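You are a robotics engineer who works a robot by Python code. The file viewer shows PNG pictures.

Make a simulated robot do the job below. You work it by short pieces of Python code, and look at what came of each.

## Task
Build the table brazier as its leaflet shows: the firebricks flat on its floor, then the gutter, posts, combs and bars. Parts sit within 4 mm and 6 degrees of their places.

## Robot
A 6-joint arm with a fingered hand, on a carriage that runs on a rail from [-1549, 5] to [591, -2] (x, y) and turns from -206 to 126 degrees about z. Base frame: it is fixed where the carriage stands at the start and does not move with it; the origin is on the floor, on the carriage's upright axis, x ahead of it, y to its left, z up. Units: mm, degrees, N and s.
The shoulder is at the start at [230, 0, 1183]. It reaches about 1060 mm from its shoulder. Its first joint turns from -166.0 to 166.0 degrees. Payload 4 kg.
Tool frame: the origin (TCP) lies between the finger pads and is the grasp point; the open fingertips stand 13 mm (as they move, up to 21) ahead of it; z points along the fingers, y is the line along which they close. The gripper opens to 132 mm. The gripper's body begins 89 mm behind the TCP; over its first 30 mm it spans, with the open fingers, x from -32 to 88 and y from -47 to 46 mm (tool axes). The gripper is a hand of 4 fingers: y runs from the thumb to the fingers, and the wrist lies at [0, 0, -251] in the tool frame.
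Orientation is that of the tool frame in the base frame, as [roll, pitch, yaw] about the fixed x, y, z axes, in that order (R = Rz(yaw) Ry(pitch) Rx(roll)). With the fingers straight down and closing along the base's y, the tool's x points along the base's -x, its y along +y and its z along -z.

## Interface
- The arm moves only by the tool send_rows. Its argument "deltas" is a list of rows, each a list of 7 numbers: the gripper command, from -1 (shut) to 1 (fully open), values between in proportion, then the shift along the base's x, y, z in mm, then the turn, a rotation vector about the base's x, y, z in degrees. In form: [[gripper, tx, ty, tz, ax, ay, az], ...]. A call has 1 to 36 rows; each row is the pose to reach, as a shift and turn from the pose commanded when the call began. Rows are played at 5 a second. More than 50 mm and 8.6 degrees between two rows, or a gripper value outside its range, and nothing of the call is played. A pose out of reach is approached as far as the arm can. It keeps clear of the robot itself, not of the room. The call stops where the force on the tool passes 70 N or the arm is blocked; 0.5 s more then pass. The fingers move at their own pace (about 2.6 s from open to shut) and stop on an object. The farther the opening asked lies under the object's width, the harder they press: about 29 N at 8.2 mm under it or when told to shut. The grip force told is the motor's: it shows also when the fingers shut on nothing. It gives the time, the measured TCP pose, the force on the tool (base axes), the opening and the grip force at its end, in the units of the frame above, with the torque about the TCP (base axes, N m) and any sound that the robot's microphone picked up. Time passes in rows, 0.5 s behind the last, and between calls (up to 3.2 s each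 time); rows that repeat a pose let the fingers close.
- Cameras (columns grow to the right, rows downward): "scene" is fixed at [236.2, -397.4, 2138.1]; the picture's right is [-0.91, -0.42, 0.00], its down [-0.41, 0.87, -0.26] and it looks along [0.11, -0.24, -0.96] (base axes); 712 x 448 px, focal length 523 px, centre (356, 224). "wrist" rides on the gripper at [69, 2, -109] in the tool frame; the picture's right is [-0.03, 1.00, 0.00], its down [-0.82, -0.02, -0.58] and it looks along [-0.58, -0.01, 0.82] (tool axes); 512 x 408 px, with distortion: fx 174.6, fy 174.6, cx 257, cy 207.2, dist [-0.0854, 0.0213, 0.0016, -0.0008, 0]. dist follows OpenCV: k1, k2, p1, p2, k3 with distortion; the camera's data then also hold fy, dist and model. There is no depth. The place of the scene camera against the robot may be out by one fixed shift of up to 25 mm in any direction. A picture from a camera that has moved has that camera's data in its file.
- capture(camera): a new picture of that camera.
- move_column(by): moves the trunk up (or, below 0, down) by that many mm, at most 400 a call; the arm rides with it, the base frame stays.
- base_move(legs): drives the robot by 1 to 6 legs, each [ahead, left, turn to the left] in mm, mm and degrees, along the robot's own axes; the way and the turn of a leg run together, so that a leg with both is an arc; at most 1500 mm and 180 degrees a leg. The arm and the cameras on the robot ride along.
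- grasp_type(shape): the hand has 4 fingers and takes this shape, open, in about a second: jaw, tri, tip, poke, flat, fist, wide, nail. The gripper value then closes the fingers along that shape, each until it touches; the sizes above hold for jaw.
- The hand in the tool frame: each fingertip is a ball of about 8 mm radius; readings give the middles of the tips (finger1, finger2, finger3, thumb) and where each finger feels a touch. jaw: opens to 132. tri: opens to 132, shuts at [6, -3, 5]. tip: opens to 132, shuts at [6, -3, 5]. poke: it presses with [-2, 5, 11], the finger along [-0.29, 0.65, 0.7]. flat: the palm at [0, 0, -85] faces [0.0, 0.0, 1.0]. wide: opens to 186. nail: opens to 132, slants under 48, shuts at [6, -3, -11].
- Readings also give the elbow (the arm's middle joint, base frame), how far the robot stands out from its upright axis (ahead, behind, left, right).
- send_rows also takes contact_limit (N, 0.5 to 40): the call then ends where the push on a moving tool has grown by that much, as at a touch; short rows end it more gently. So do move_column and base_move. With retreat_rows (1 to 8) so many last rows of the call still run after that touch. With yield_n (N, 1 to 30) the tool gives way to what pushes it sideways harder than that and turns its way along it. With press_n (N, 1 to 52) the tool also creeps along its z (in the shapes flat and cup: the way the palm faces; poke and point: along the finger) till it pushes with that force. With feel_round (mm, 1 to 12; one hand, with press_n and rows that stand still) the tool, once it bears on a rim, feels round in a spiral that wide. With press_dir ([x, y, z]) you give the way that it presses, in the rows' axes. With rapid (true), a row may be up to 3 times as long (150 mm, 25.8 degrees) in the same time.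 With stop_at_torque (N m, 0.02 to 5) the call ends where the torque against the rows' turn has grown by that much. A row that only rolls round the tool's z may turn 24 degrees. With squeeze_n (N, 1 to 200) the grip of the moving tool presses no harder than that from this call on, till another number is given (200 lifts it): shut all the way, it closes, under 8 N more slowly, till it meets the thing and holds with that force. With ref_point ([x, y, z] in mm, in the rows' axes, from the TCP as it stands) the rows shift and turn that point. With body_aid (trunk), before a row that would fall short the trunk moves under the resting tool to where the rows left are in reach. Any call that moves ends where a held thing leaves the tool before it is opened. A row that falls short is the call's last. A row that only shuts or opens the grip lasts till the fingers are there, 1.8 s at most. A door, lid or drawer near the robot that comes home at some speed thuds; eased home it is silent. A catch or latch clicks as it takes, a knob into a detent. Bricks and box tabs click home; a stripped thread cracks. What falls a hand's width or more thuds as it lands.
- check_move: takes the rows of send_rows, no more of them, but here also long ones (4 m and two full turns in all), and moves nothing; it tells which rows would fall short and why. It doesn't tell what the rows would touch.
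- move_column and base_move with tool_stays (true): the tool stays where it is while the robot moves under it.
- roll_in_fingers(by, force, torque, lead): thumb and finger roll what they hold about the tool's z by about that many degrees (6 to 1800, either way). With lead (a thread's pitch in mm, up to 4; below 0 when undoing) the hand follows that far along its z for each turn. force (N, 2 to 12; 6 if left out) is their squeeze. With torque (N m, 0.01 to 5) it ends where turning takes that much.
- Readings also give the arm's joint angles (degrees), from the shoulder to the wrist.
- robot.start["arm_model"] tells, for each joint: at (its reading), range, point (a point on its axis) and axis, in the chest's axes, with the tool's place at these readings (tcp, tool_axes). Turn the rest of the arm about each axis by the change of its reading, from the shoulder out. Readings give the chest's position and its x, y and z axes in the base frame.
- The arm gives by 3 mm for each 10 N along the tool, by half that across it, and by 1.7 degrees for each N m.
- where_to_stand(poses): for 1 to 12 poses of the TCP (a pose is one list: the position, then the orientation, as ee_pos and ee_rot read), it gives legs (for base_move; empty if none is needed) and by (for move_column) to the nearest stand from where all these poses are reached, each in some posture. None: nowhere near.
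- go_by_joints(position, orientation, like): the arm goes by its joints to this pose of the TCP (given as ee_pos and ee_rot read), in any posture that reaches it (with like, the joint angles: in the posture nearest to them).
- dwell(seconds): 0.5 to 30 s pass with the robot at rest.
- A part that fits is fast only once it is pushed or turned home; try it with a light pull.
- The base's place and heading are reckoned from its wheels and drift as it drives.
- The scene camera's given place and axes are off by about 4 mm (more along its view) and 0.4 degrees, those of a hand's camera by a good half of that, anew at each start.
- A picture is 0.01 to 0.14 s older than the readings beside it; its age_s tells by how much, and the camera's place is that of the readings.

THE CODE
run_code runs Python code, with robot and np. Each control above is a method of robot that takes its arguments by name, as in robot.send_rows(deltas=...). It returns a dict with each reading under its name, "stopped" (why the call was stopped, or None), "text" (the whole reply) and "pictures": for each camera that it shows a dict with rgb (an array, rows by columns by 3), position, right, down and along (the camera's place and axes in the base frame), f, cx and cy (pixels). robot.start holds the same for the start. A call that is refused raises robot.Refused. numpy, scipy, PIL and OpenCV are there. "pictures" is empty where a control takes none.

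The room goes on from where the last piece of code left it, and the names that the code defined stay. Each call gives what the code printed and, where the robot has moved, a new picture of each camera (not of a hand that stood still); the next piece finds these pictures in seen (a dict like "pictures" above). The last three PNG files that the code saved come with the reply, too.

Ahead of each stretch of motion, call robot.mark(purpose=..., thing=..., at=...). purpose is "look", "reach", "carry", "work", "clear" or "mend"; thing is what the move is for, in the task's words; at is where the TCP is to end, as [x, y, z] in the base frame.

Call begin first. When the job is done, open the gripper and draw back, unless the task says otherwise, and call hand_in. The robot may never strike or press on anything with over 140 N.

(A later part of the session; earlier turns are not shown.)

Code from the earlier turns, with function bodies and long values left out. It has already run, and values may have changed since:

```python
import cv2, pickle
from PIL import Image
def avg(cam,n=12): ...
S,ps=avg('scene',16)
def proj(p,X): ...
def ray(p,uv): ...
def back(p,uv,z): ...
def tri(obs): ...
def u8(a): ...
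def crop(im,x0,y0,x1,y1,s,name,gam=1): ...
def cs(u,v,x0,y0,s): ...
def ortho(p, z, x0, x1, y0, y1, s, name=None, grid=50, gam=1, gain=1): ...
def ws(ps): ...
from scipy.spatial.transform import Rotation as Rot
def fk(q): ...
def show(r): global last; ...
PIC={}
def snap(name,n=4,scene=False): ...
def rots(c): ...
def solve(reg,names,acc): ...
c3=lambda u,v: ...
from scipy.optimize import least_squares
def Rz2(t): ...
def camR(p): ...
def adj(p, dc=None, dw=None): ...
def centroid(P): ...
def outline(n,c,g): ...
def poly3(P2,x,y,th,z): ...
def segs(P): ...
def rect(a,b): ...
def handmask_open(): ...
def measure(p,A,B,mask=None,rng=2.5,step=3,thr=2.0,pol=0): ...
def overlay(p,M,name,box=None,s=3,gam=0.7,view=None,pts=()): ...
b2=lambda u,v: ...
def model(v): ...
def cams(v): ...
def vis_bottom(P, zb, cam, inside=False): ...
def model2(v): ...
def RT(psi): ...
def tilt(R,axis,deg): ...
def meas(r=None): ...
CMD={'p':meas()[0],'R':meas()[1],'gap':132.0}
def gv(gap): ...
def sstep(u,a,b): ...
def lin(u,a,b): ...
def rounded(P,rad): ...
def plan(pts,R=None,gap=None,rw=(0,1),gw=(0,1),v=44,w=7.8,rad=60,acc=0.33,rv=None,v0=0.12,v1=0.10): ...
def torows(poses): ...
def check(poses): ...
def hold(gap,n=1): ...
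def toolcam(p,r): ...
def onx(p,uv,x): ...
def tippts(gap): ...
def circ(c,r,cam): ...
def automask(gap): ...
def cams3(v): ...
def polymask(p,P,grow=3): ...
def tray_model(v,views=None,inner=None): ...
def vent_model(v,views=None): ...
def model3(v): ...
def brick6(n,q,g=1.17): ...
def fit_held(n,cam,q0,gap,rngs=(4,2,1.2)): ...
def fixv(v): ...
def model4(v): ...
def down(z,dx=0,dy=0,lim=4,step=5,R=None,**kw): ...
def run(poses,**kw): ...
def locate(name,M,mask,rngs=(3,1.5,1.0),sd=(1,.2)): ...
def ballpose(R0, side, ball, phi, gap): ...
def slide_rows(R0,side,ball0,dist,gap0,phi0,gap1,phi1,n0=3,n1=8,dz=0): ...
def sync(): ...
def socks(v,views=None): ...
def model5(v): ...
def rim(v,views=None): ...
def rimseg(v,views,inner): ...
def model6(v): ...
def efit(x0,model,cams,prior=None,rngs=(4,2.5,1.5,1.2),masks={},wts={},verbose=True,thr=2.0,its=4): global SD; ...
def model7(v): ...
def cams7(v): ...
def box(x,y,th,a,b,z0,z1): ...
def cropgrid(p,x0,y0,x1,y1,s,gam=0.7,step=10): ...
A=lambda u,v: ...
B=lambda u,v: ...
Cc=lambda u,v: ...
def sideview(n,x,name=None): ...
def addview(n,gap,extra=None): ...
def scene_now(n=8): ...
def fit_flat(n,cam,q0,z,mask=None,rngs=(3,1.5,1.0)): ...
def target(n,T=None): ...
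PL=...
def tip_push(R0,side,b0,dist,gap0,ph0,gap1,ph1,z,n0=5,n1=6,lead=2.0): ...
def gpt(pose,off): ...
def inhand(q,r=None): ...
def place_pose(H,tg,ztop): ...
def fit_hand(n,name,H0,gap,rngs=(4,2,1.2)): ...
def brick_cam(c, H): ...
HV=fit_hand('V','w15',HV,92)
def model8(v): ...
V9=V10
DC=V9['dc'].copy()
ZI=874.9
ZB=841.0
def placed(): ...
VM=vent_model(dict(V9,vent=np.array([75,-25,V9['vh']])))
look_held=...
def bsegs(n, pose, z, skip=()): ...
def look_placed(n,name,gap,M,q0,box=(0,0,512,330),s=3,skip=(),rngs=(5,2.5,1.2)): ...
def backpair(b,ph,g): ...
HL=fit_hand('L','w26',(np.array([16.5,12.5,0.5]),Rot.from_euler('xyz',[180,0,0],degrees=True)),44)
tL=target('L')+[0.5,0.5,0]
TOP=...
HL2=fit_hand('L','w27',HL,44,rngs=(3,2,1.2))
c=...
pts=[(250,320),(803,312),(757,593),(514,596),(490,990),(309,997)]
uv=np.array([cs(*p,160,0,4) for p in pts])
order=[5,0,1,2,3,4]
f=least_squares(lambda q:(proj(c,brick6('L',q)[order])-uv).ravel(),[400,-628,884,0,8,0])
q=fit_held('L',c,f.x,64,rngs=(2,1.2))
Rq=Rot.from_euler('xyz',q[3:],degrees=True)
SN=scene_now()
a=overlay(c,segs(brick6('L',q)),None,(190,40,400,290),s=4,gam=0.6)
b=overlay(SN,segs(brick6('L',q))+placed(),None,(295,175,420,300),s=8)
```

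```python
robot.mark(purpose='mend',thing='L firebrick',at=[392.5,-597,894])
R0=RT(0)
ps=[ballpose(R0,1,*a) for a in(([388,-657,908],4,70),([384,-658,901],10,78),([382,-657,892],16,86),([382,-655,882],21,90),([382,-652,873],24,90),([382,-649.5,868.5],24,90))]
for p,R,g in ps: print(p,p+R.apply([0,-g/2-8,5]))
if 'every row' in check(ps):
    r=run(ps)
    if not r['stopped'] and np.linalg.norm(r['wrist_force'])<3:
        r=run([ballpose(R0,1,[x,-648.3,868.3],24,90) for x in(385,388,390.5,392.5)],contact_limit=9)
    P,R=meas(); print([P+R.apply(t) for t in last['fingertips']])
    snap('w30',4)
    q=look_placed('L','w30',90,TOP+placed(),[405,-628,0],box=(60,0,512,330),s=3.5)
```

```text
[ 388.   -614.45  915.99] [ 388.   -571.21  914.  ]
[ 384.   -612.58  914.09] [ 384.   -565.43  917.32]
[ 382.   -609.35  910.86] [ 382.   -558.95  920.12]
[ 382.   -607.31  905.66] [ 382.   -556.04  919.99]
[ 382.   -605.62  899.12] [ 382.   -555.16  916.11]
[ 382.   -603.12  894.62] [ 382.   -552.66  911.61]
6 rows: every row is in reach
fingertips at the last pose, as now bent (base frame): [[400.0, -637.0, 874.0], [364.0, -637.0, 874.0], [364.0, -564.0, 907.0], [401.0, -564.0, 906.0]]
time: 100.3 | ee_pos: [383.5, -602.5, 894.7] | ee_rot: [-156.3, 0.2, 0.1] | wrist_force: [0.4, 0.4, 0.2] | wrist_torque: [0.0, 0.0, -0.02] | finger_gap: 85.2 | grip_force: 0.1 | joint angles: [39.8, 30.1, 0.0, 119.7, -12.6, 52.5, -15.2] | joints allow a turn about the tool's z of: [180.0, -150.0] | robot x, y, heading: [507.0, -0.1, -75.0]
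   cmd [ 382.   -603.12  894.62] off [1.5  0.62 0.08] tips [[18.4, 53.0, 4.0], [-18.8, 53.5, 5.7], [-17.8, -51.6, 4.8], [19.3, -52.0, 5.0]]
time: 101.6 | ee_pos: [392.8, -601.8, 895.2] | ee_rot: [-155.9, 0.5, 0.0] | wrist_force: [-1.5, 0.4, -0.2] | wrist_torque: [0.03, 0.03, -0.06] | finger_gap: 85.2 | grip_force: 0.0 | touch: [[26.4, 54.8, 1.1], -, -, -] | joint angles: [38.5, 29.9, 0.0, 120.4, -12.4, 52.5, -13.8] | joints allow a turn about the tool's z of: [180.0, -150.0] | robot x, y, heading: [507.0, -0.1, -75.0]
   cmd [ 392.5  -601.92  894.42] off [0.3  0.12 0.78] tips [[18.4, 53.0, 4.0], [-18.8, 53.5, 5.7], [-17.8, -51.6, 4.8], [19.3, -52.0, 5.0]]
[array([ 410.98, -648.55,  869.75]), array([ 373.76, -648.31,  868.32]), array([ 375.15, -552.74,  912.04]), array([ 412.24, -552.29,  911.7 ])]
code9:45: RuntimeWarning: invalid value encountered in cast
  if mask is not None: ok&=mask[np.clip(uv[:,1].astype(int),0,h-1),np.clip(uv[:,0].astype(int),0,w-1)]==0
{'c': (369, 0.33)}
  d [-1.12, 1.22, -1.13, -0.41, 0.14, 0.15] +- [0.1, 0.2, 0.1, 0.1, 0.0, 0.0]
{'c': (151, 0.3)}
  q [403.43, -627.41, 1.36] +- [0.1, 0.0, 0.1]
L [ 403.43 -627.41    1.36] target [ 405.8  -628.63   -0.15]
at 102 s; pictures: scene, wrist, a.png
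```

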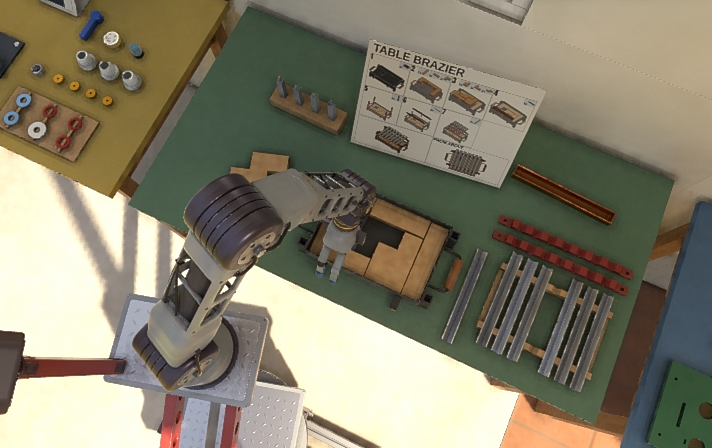

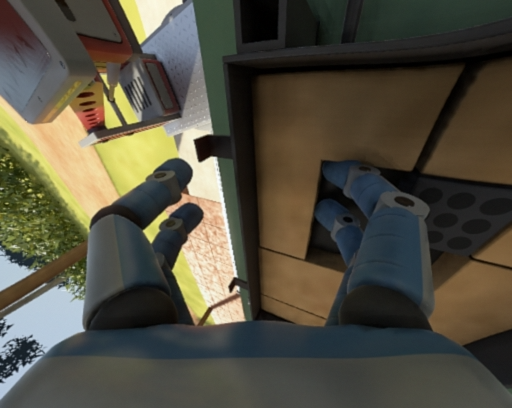

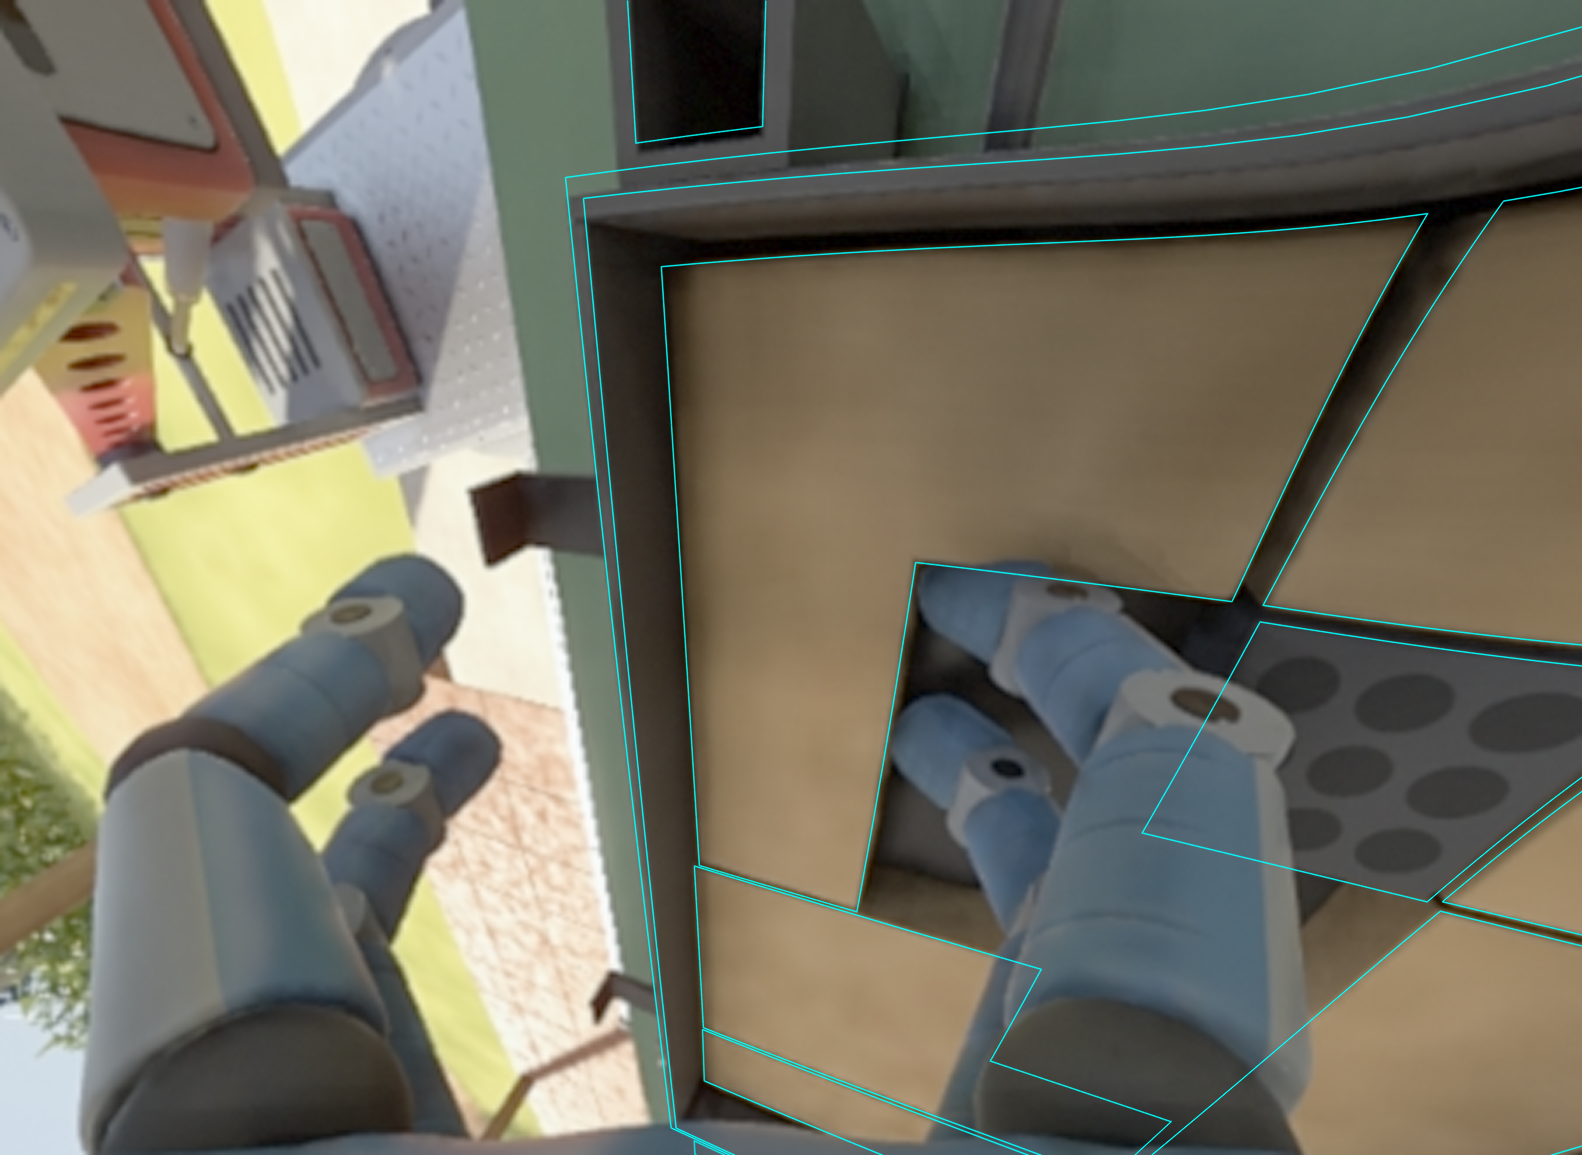

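```python
gS=np.array(V9['S'][:2]); RS=RT(V9['S'][2])
robot.mark(purpose='reach',thing='stepped firebrick',at=[*gS,841.5])
pl=plan([CMD['p']+[-4,-5,10],CMD['p']+[0,-14,62],[gS[0]-6,gS[1]+3,955],[gS[0],gS[1],885]],RS,112,rw=(0.05,0.8),gw=(0.15,0.7),rad=[6,35,55])
if 'every row' in check(pl+[(np.r_[gS,841.5],RS,112)]):
    run(pl); snap('w31',6,True)
    c=adj(PIC['w31'],DC); qS=fit_flat('S',c,V9['S'],ZB,automask(112))
    _=overlay(c,bsegs('S',qS,ZB),'a.png',s=2); print(brick_cam(c,HV)[1])
    SN=scene_now(); PL['L']=fit_flat('L',SN,[405.3,-627.8,1.2],ZI,rngs=(1.5,1)); fit_flat('P',SN,PL['P'],ZI,rngs=(1.2,1))
    _=overlay(SN,placed()+VM,'b.png',(295,170,465,315),s=7)
```

```text
14 rows: every row is in reach
fingertips at the last pose, as now bent (base frame): [[722.0, -786.0, 837.0], [688.0, -796.0, 837.0], [657.0, -696.0, 837.0], [692.0, -685.0, 837.0]]
time: 104.6 | ee_pos: [688.1, -740.5, 885.3] | ee_rot: [-179.8, 0.4, 17.4] | wrist_force: [-0.1, 0.6, -0.2] | wrist_torque: [0.0, -0.02, -0.03] | finger_gap: 111.6 | grip_force: 0.1 | joint angles: [1.7, 29.3, 0.0, 118.4, -0.7, 32.3, -3.5] | joints allow a turn about the tool's z of: [170.0, -170.0] | robot x, y, heading: [507.0, -0.1, -75.0]
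   cmd [ 689.52 -740.67  885.  ] off [-1.42  0.17  0.3 ] tips [[17.6, 63.2, 5.8], [-17.6, 62.9, 5.7], [-18.8, -64.2, 6.2], [18.8, -64.3, 5.5]]
{'c': (173, 0.2)}
  q [690.9, -741.59, 17.26] +- [0.1, 0.1, 0.1]
[ 689.12 -740.55  884.6 ]
{'c': (58, 0.16)}
  q [403.91, -628.42, 0.99] +- [0.4, 0.4, 0.4]
{'c': (62, 0.18)}
  q [262.29, -656.16, 0.92] +- [0.3, 0.5, 0.4]
at 105 s; pictures: scene, wrist, a.png, b.png
```

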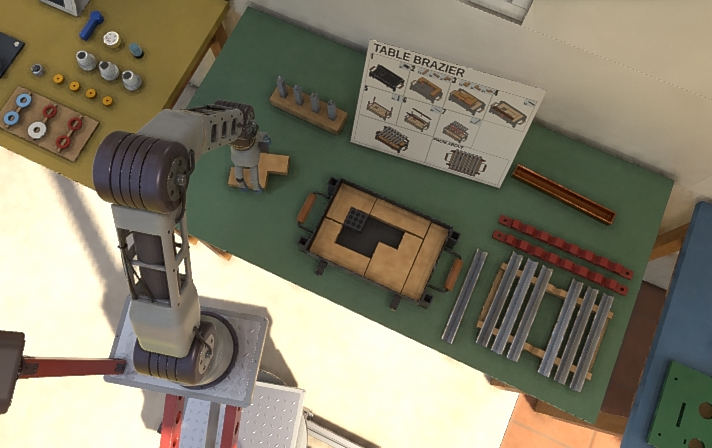

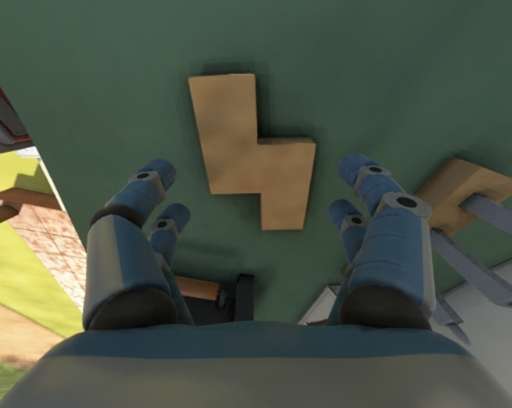

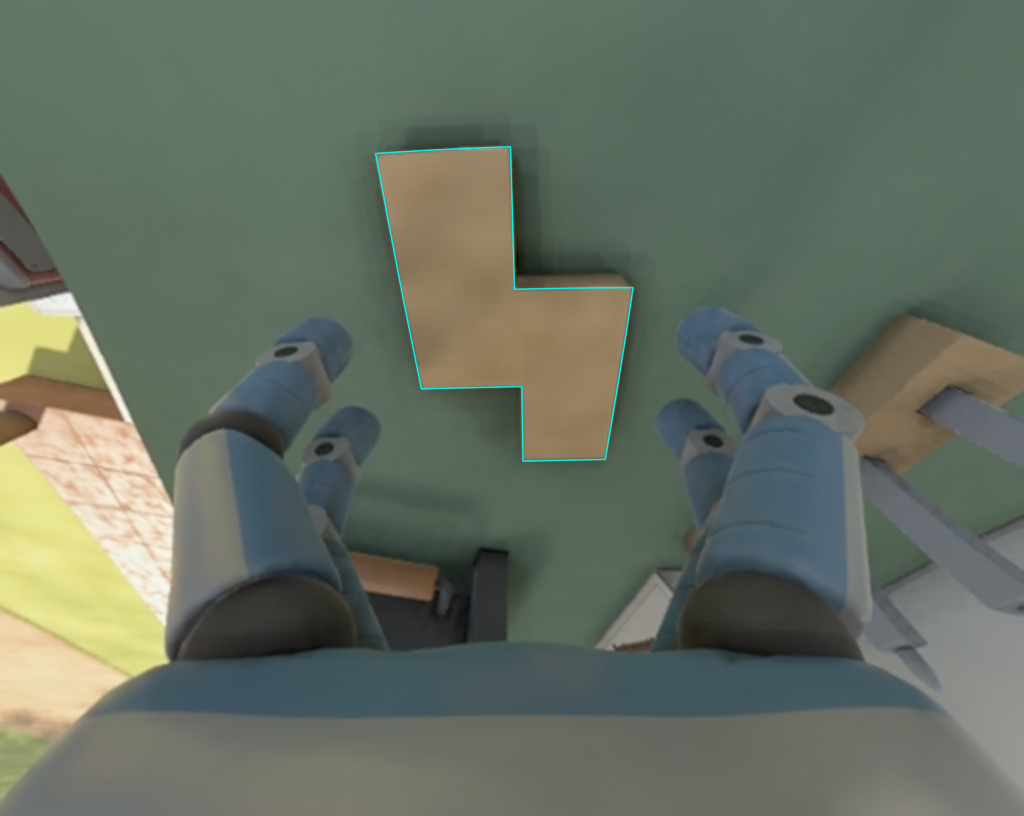

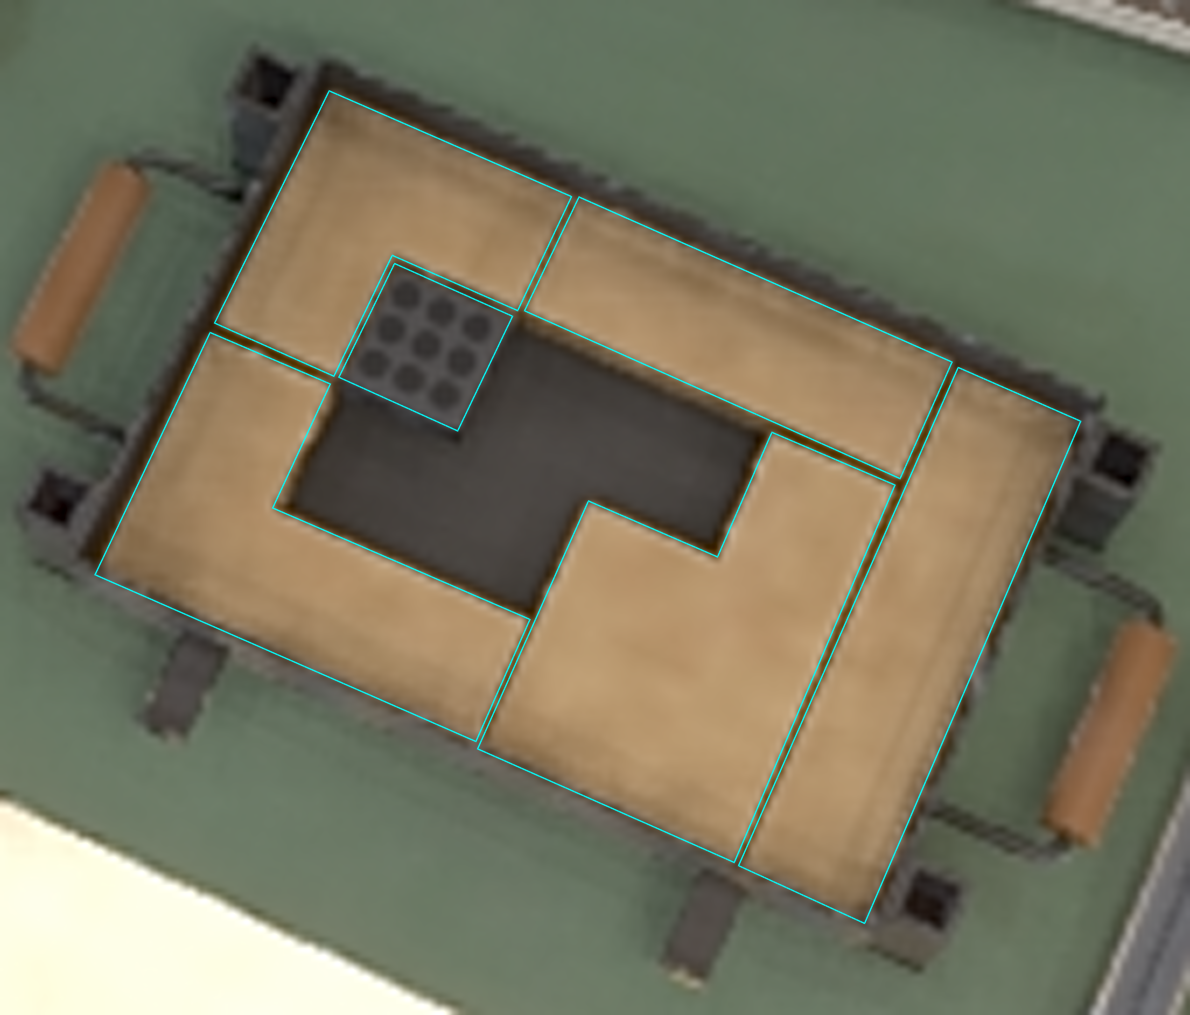

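```python
RS=RT(17.4); p=np.array([691.0,-741.5,841.8])
run(plan([p],RS,110,v=22)+[(p,RS,85)]*2)
snap('w32',4)
HS=fit_hand('S','w32',(np.array([0,0,0.5]),Rot.from_euler('xyz',[180,0,0],degrees=True)),92)
tS=np.array([342.8,-691.7,0.5])
pS,RSp=place_pose(HS,tS,903); print(pS,RSp.as_euler('xyz',degrees=True))
robot.mark(purpose='carry',thing='stepped firebrick',at=[pS[0],pS[1],891])
pl=plan([[688,-740,955],[pS[0]+2,pS[1],955],pS],RSp,rw=(0.1,0.8),rad=[50,40])
if last['grip_force']>12 and 'every row' in check(pl):
    run(pl); snap('w33',6,True)
    HS=fit_hand('S','w33',HS,92,rngs=(2,1.2))
    q=look_held('S','w33',HS,92,TOP+placed(),box=(60,0,460,330),s=4); print(tS)
```

```text
time: 107.4 | ee_pos: [691.3, -740.4, 841.6] | ee_rot: [-179.9, 0.3, 17.4] | wrist_force: [0.6, -1.5, 0.2] | mean force: [0.29, -1.09, 0.05] | wrist_torque: [0.02, -0.04, -0.03] | finger_gap: 89.5 | grip_force: 20.3 | touch: [[18.3, 48.0, 5.0], [-17.7, 48.3, 4.4], [-18.3, -50.2, 4.3], [19.2, -49.8, 5.1]] | joint angles: [1.5, 34.4, 0.0, 118.8, -0.7, 26.9, -3.4] | joints allow a turn about the tool's z of: [170.0, -170.0] | robot x, y, heading: [507.0, -0.1, -75.0]
   cmd [ 691.  -741.5  841.8] off [ 0.3  1.1 -0.2] tips [[17.5, 52.5, 5.2], [-18.1, 52.9, 4.7], [-17.7, -53.1, 5.5], [19.7, -53.6, 6.6]]
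{'c': (170, 0.1)}
  q [-0.14, -0.29, 0.81, 180.2, 0.3, -0.32] +- [0.1, 0.1, 0.1, 0.2, 0.2, 0.1]
[ 342.94 -691.99  903.81] [180.     0.     0.18]
14 rows: every row is in reach
fingertips at the last pose, as now bent (base frame): [[361.0, -745.0, 899.0], [325.0, -745.0, 899.0], [325.0, -638.0, 899.0], [362.0, -638.0, 898.0]]
time: 110.6 | ee_pos: [341.3, -691.6, 904.0] | ee_rot: [179.9, 0.4, 0.3] | wrist_force: [0.1, 0.2, -4.5] | wrist_torque: [-0.02, -0.03, -0.01] | finger_gap: 90.5 | grip_force: 19.3 | touch: [[17.7, 48.1, 5.0], [-17.9, 47.4, 4.9], [-18.3, -50.0, 4.5], [18.3, -49.4, 5.1]] | joint angles: [44.8, 27.4, 0.0, 118.0, -0.5, 34.3, -29.6] | joints allow a turn about the tool's z of: [200.0, -140.0] | robot x, y, heading: [507.0, -0.1, -75.0]
   cmd [ 342.94 -691.99  903.81] off [-1.64  0.39  0.19] tips [[17.5, 52.5, 5.2], [-18.1, 52.9, 4.7], [-17.6, -55.1, 5.5], [18.6, -55.7, 5.9]]
{'c': (165, 0.2)}
  q [-0.13, -0.44, 1.32, -179.49, 0.11, -0.3] +- [0.1, 0.1, 0.1, 0.3, 0.2, 0.1]
{'c': (540, 0.3)}
  d [-0.4, -1.03, -1.04, 0.06, 0.17, -0.02] +- [0.1, 0.2, 0.1, 0.0, 0.0, 0.0]
held brick at [ 340.84 -690.03  901.2     0.43    0.49    0.37] tcp [ 340.98 -690.47  902.52]
[ 342.8 -691.7    0.5]
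at 111 s; pictures: scene, wrist, a.png
```

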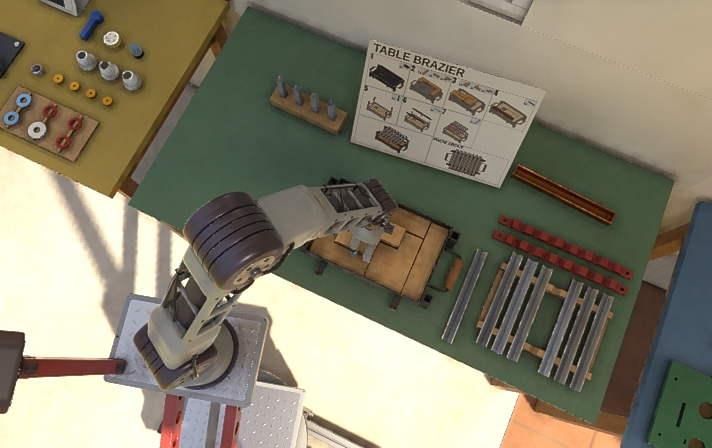

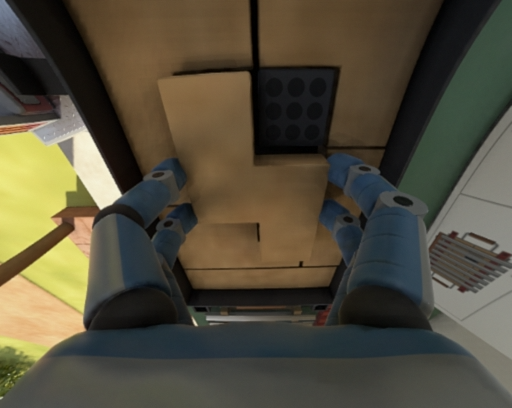

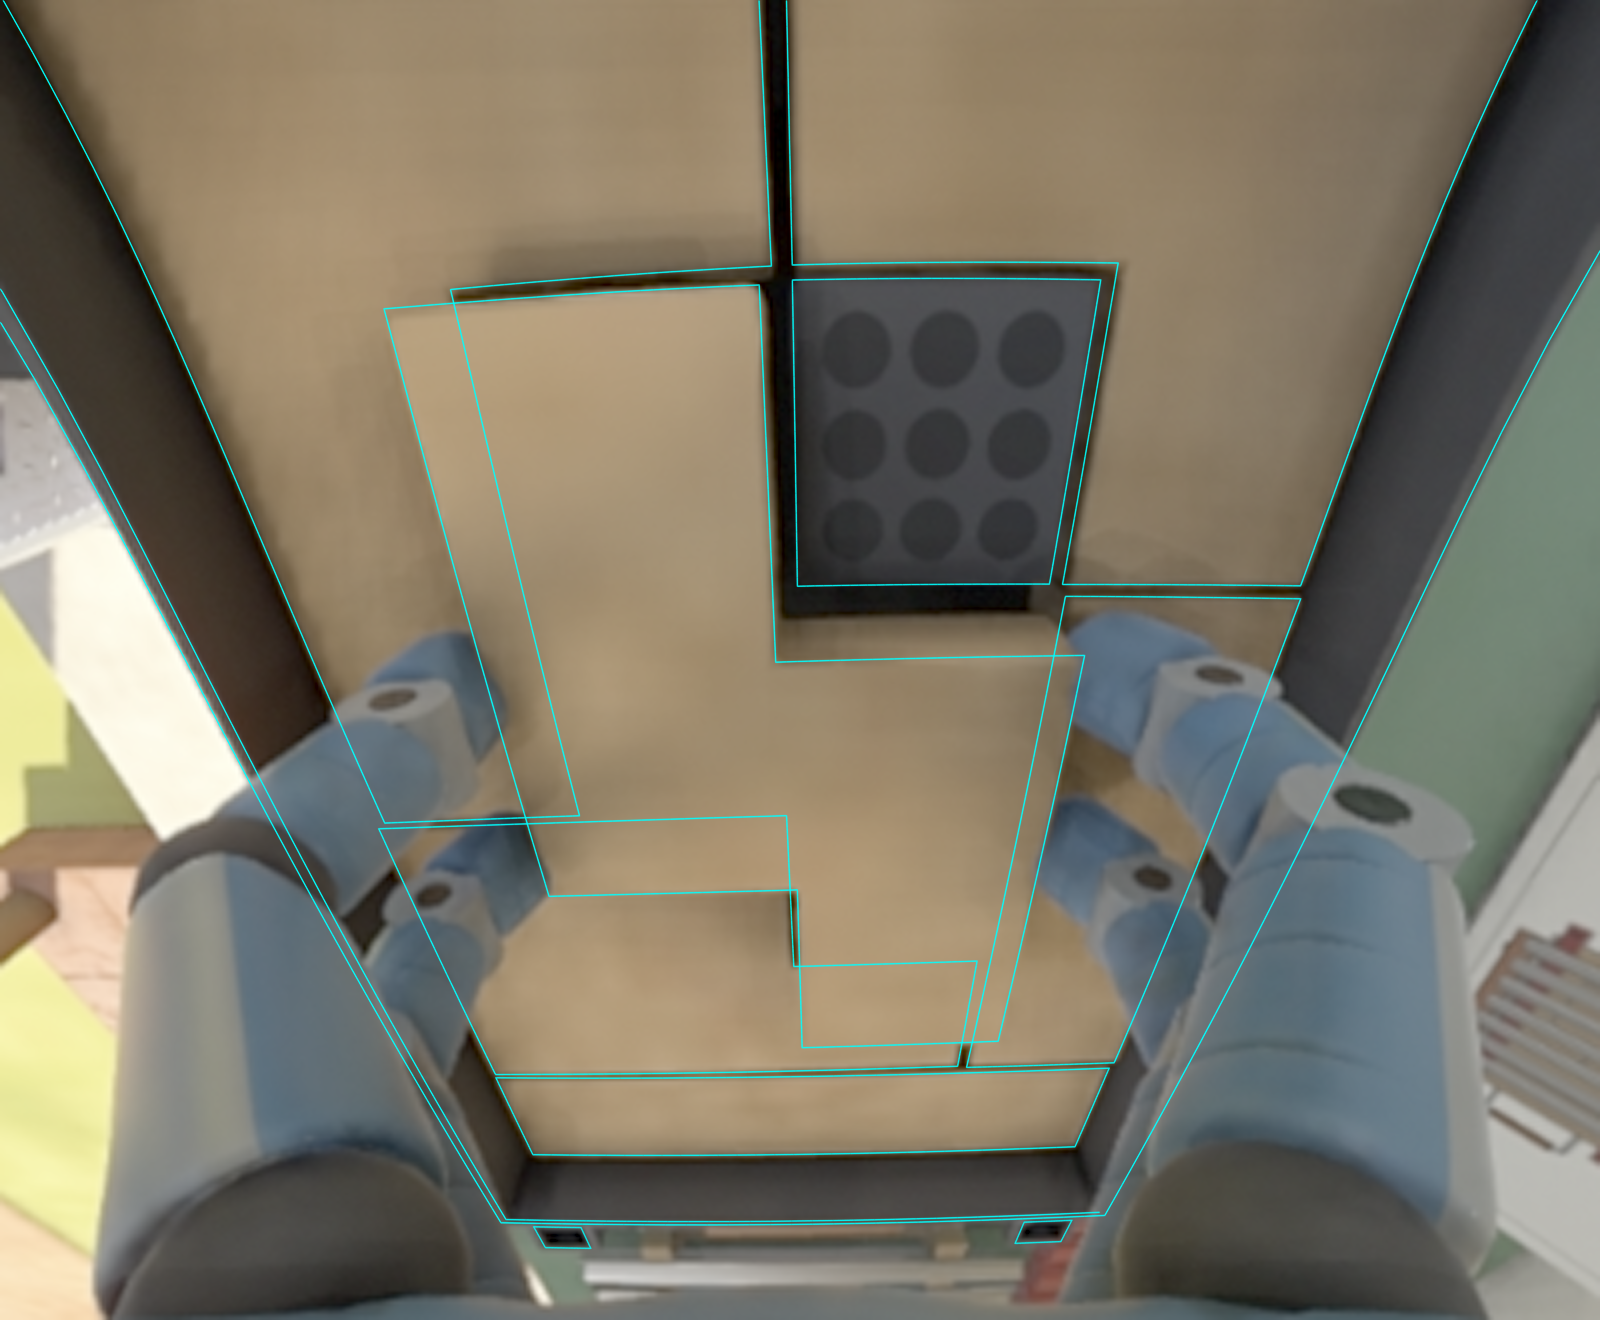

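```python
p0=CMD['p'].copy(); R0=CMD['R']
ps=[(p0+[1.0,-0.7,-1],R0,85),(p0+[1.5,-1.0,-2.5],R0,85)]+[(p0+[1.5,-1.0,dz],R0,85) for dz in(-5,-8,-10.5,-12.5)]
r=run(ps,contact_limit=3)
snap('w34',4)
q=look_held('S','w34',HS,92,TOP+placed(),box=(60,0,460,330),s=4); print(tS)
```

```text
time: 112.2 | ee_pos: [343.2, -691.3, 892.1] | ee_rot: [179.9, 0.5, 0.3] | wrist_force: [-0.3, 0.1, -4.0] | wrist_torque: [0.02, 0.01, -0.01] | finger_gap: 90.5 | grip_force: 19.3 | touch: [[18.9, 48.3, 4.8], [-18.5, 47.3, 6.0], [-17.8, -49.8, 5.7], [19.1, -50.1, 4.9]] | joint angles: [44.4, 28.6, 0.0, 118.2, -0.6, 32.8, -29.2] | joints allow a turn about the tool's z of: [200.0, -140.0] | robot x, y, heading: [507.0, -0.1, -75.0]
   cmd [ 344.44 -692.99  891.31] off [-1.24  1.69  0.79] tips [[17.5, 52.5, 5.2], [-18.1, 52.9, 4.7], [-17.6, -55.1, 5.5], [18.6, -55.7, 5.9]]
{'c': (414, 0.3)}
  d [-0.16, 0.64, -1.28, 0.2, 0.21, -0.17] +- [0.1, 0.2, 0.1, 0.1, 0.0, 0.0]
held brick at [ 343.42 -692.07  890.      0.47    0.52    0.33] tcp [ 343.56 -692.51  891.32]
[ 342.8 -691.7    0.5]
at 112 s; pictures: scene, wrist, a.png
```

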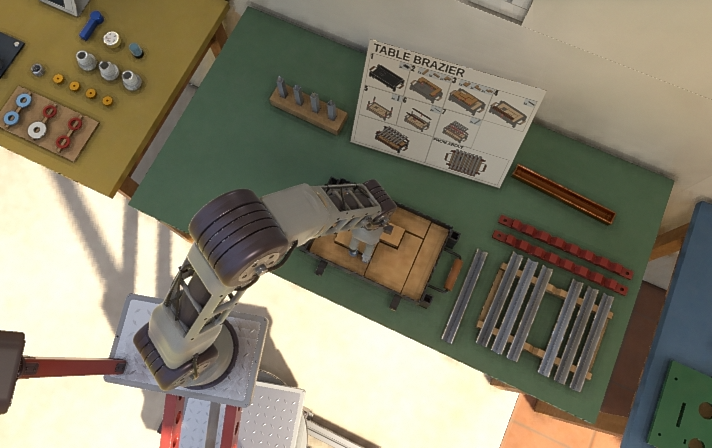

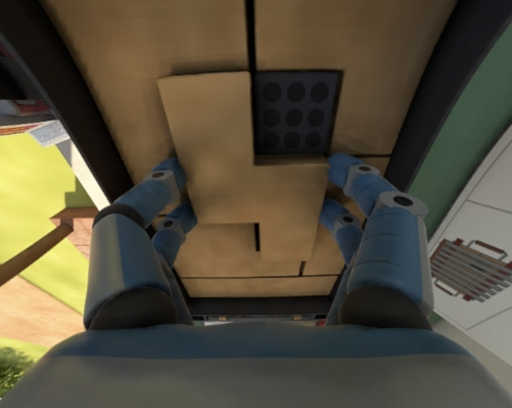

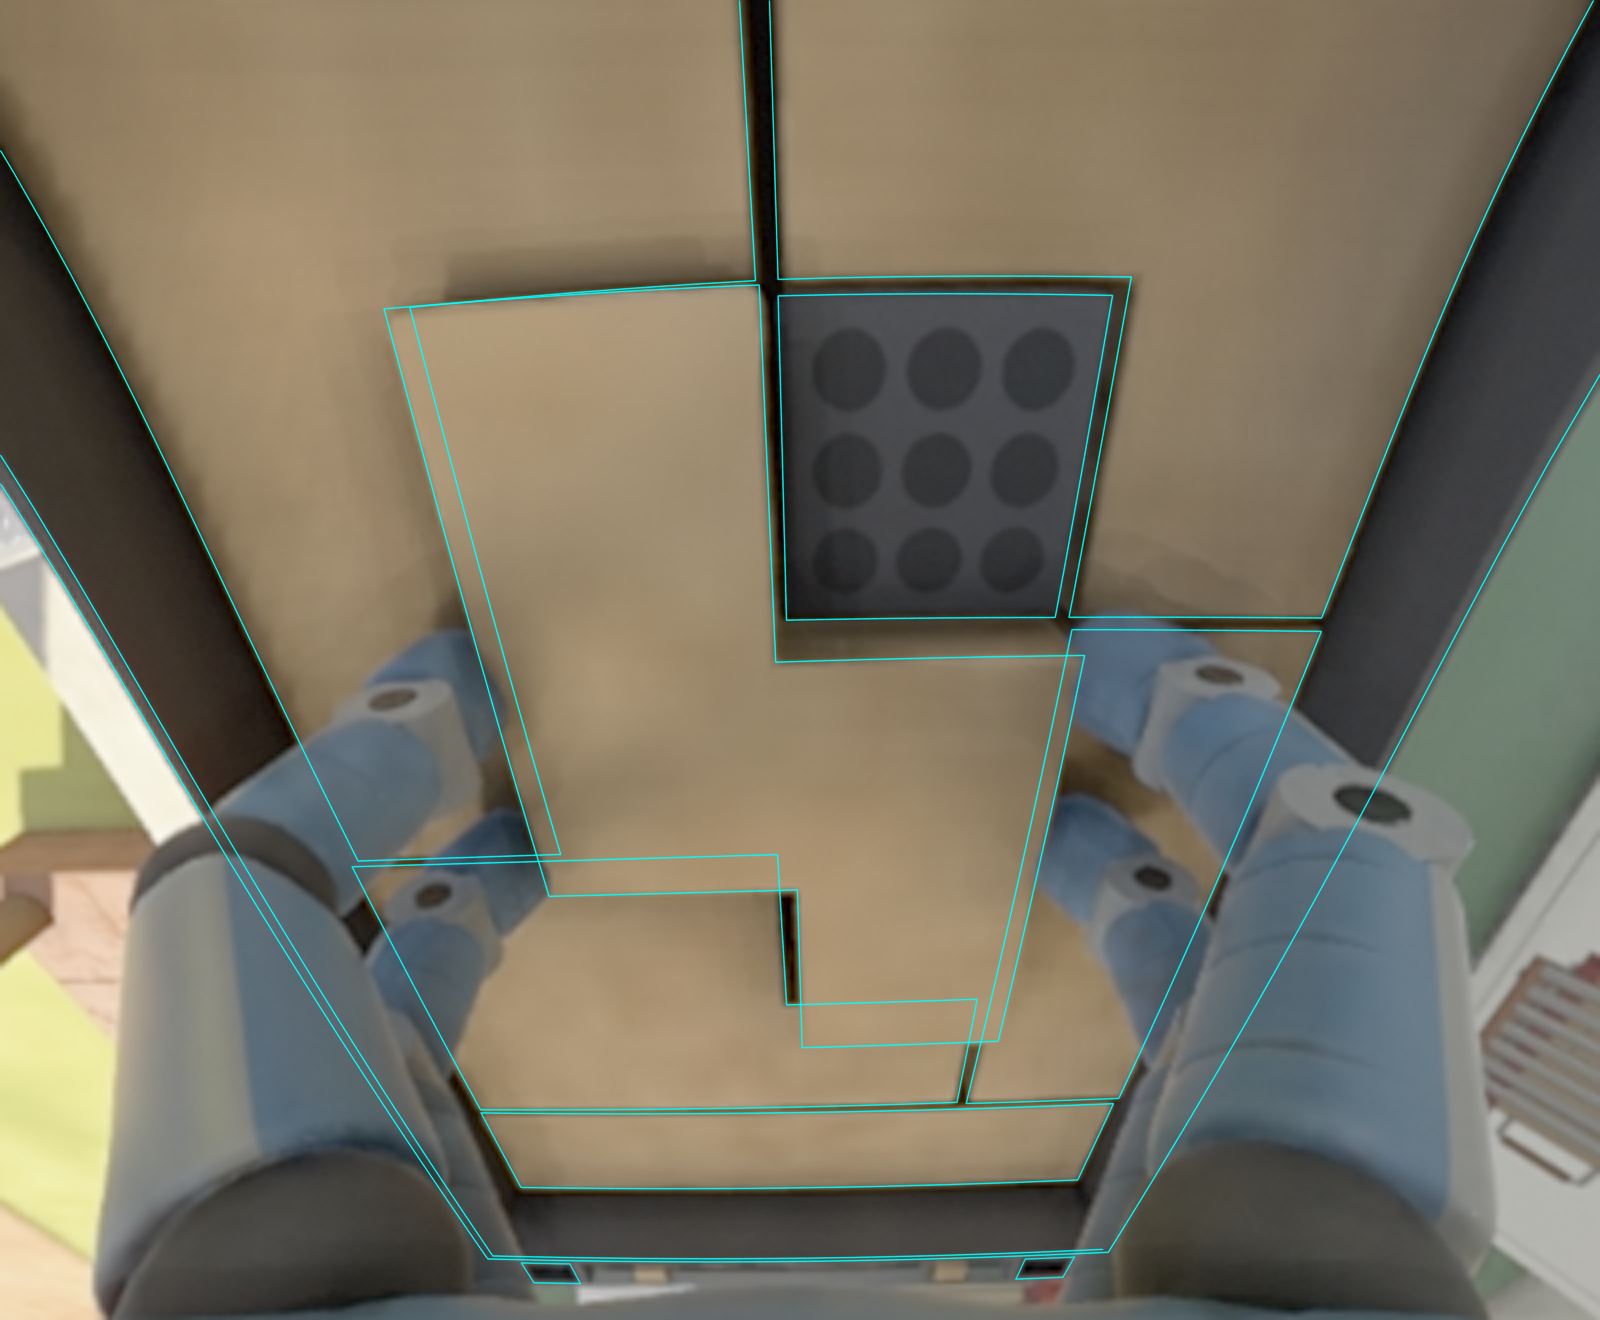

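```python
r=run([(CMD['p']+[0,0,-0.6],CMD['R'],85)]+[(CMD['p']+[0,0,-0.6],CMD['R'],106)]*2); snap('w35',4,True)
PL['S']=look_placed('S','w35',106,TOP+placed(),tS,box=(60,0,460,330),s=4,rngs=(3,2,1))
```

```text
time: 113.9 | ee_pos: [343.7, -692.6, 890.5] | ee_rot: [179.9, 0.5, 0.3] | wrist_force: [0.0, 0.5, -0.4] | mean force: [0.38, -0.21, -0.01] | wrist_torque: [-0.02, 0.01, 0.03] | finger_gap: 102.6 | grip_force: 0.1 | joint angles: [44.4, 28.8, 0.0, 118.2, -0.6, 32.7, -29.2] | joints allow a turn about the tool's z of: [200.0, -140.0] | robot x, y, heading: [507.0, -0.1, -75.0]
   cmd [ 344.44 -692.99  890.71] off [-0.74  0.39 -0.21] tips [[18.3, 59.5, 5.9], [-18.4, 60.3, 6.0], [-17.9, -61.1, 5.3], [18.7, -61.2, 4.6]]
{'c': (618, 0.34)}
  d [-0.39, 0.34, -2.77, -0.11, 0.23, 0.06] +- [0.1, 0.1, 0.1, 0.0, 0.0, 0.0]
{'c': (194, 0.33)}
  q [343.26, -691.57, 0.32] +- [0.1, 0.1, 0.1]
S [ 343.26 -691.57    0.32] target [ 343.14 -690.96   -0.15]
at 114 s; pictures: scene, wrist, a.png
```

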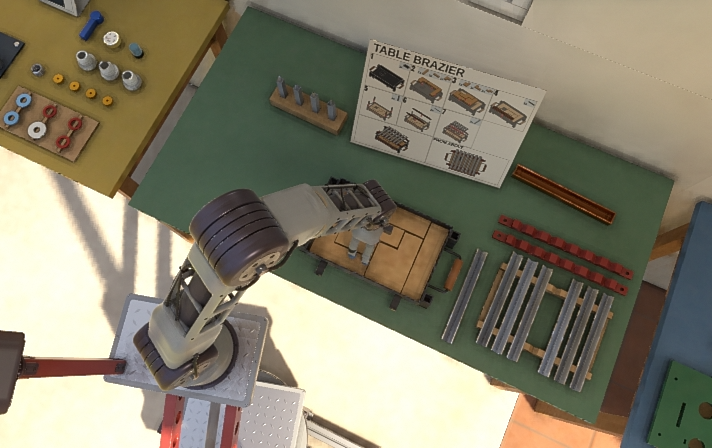

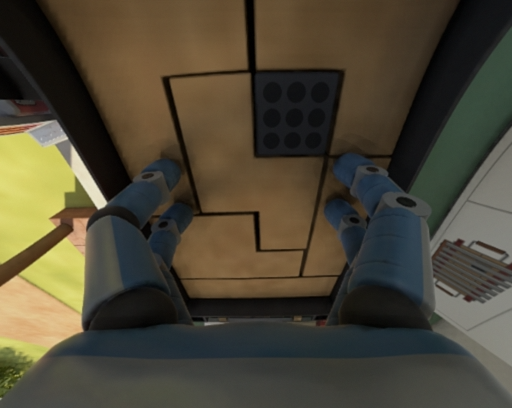

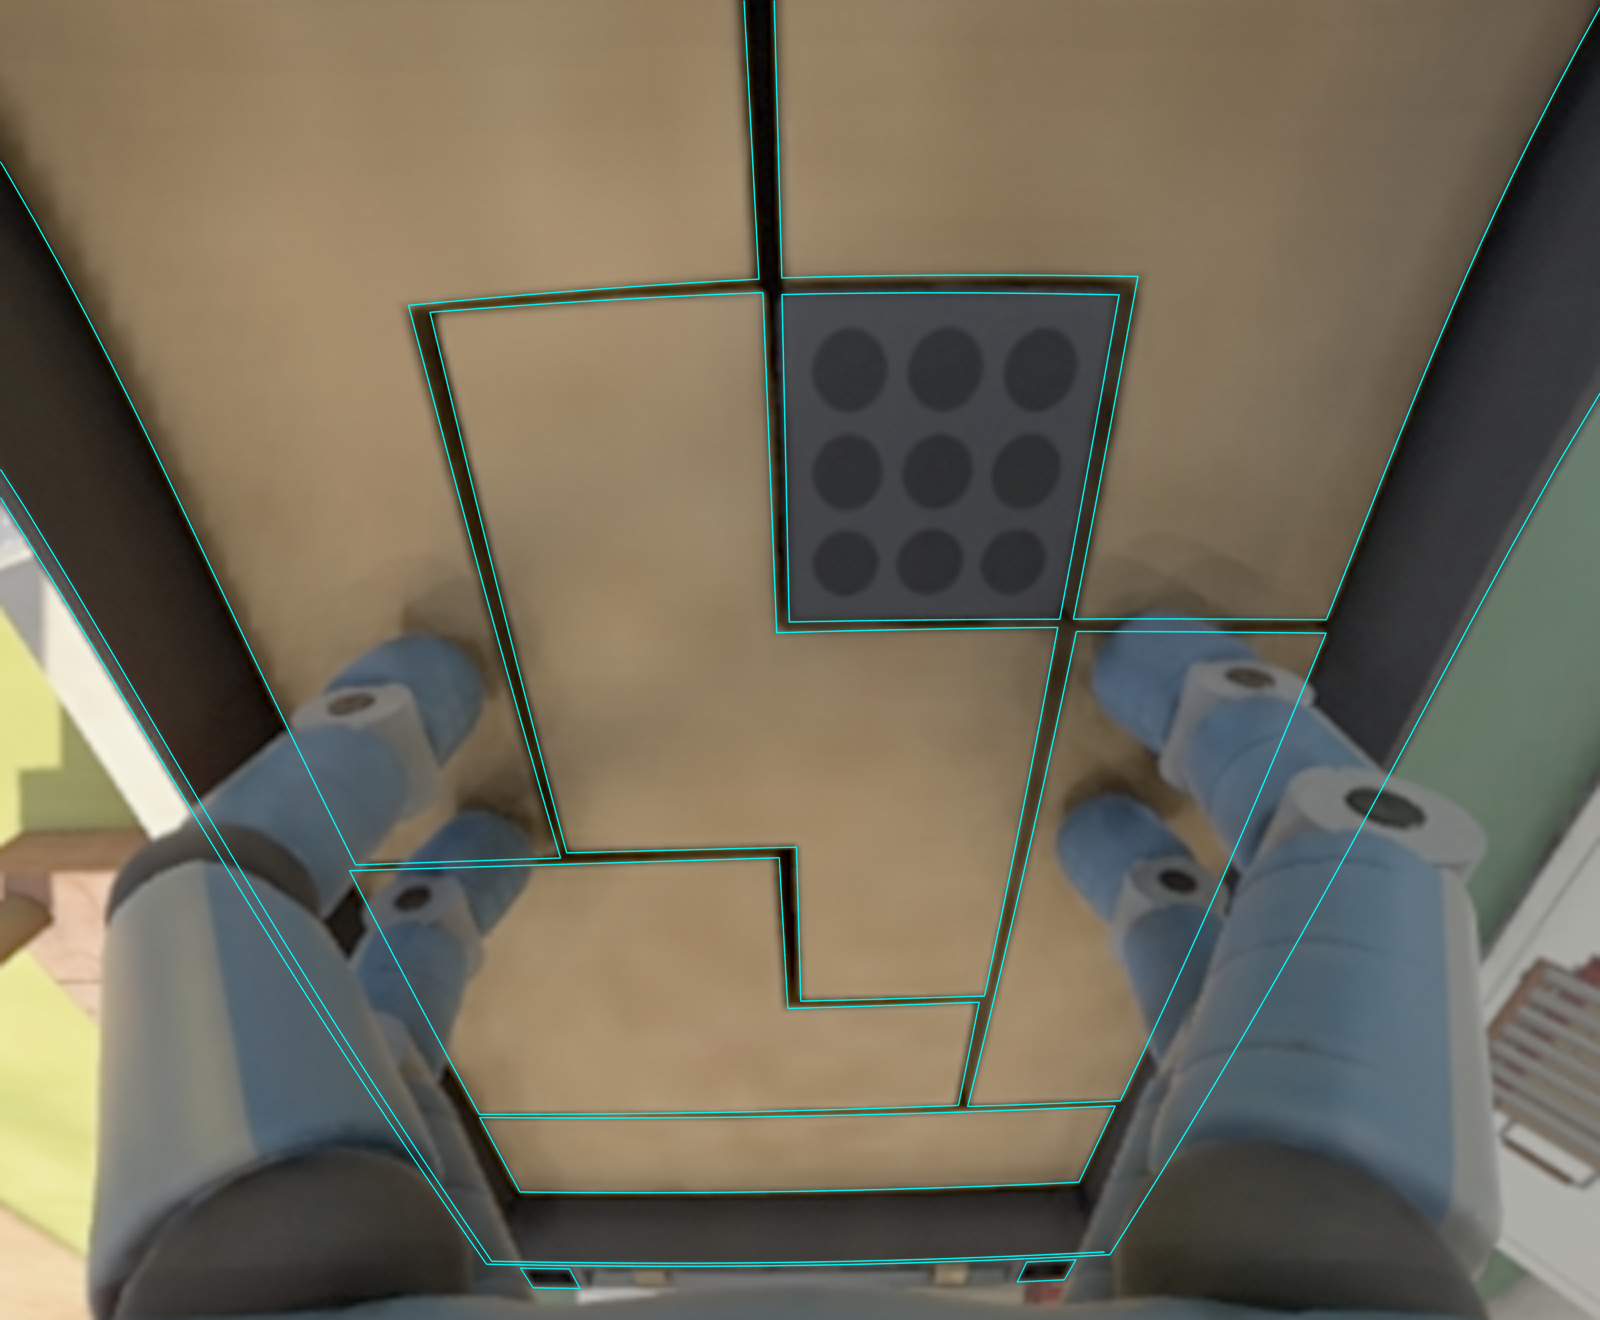

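```python
CS=adj(S,None,V9['dS'])
lc=np.array([[340+183/6,30+57/6],[340+1240/6,30+363/6],[340+960/6,30+948/6],[340+62/6,30+667/6]])-0.5
def leaf(v):
    o=v[:3]; ex=np.array([-np.cos(np.radians(v[3])),-np.sin(np.radians(v[3])),0]); n=np.array([-ex[1],ex[0],0])*(1 if ex[0]<0 else -1)
    up=n*np.cos(np.radians(v[4]))+np.array([0,0,np.sin(np.radians(v[4]))]); return o,ex*v[5],up*v[6]
def lres(v):
    o,a,b=leaf(v); P=np.array([o+b,o+a+b,o+a,o]); C=cams3(V9)
    return np.r_[(proj(CS,P)-lc).ravel(),proj(C['w2'],o)-c3(906,729),proj(C['w3'],o)-c3(650,684),proj(C['w3'],o+a)-c3(134,633),proj(C['w1'],o+a)-c3(746,742)]
f=least_squares(lres,[505,-920,823,6.5,45,420,297]); print(f.x,f.fun.round(1)); LF=leaf(f.x); print(LF, LF[0]+LF[2],LF[0]+LF[1]+LF[2])
def leafview(p,u0,u1,v0,v1,s):
    o,a,b=LF; U,Vv=np.meshgrid(np.arange(u0,u1,1/s),np.arange(v1,v0,-1/s))
    P=o+U[...,None]*a/np.linalg.norm(a)+Vv[...,None]*b/np.linalg.norm(b); uv=proj(p,P).astype(np.float32)
    d=P-p['position']; zz=d@p['along']; uv[(zz<1)|(np.linalg.norm(d,axis=-1)/np.maximum(zz,1e-3)>2.8)]=-10
    im=cv2.remap(p['rgb'].astype(np.float32),uv[...,0],uv[...,1],cv2.INTER_LANCZOS4)
    return u8(255*(np.clip(im/np.percentile(im,90)*0.9,0,1))**0.8)
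Image.fromarray(leafview(adj(PIC['w13'],DC),0,420,0,297,3.8)).save('a.png')
Image.fromarray(np.concatenate([np.concatenate([leafview(adj(PIC[n],DC),230,390,0,100,5.5) for n in ns],1) for ns in(('w12','w35'),('w28','w1'))],0)).save('b.png')
```

```text
[ 505.31 -923.3   824.84    6.28   58.36  421.05  296.01] [-0.  -0.3 -0.1  0.2  0.   0.1  0.2  0.5  0.2 -0.   0.   0.2  0.1 -0.  -0.2  0.2]
(array([ 505.31, -923.3 ,  824.84]), array([-418.53,  -46.04,    0.  ]), array([  16.98, -154.36,  252.  ])) [  522.29 -1077.66  1076.84] [  103.76 -1123.7   1076.84]
at 114 s; pictures: a.png, b.png
```

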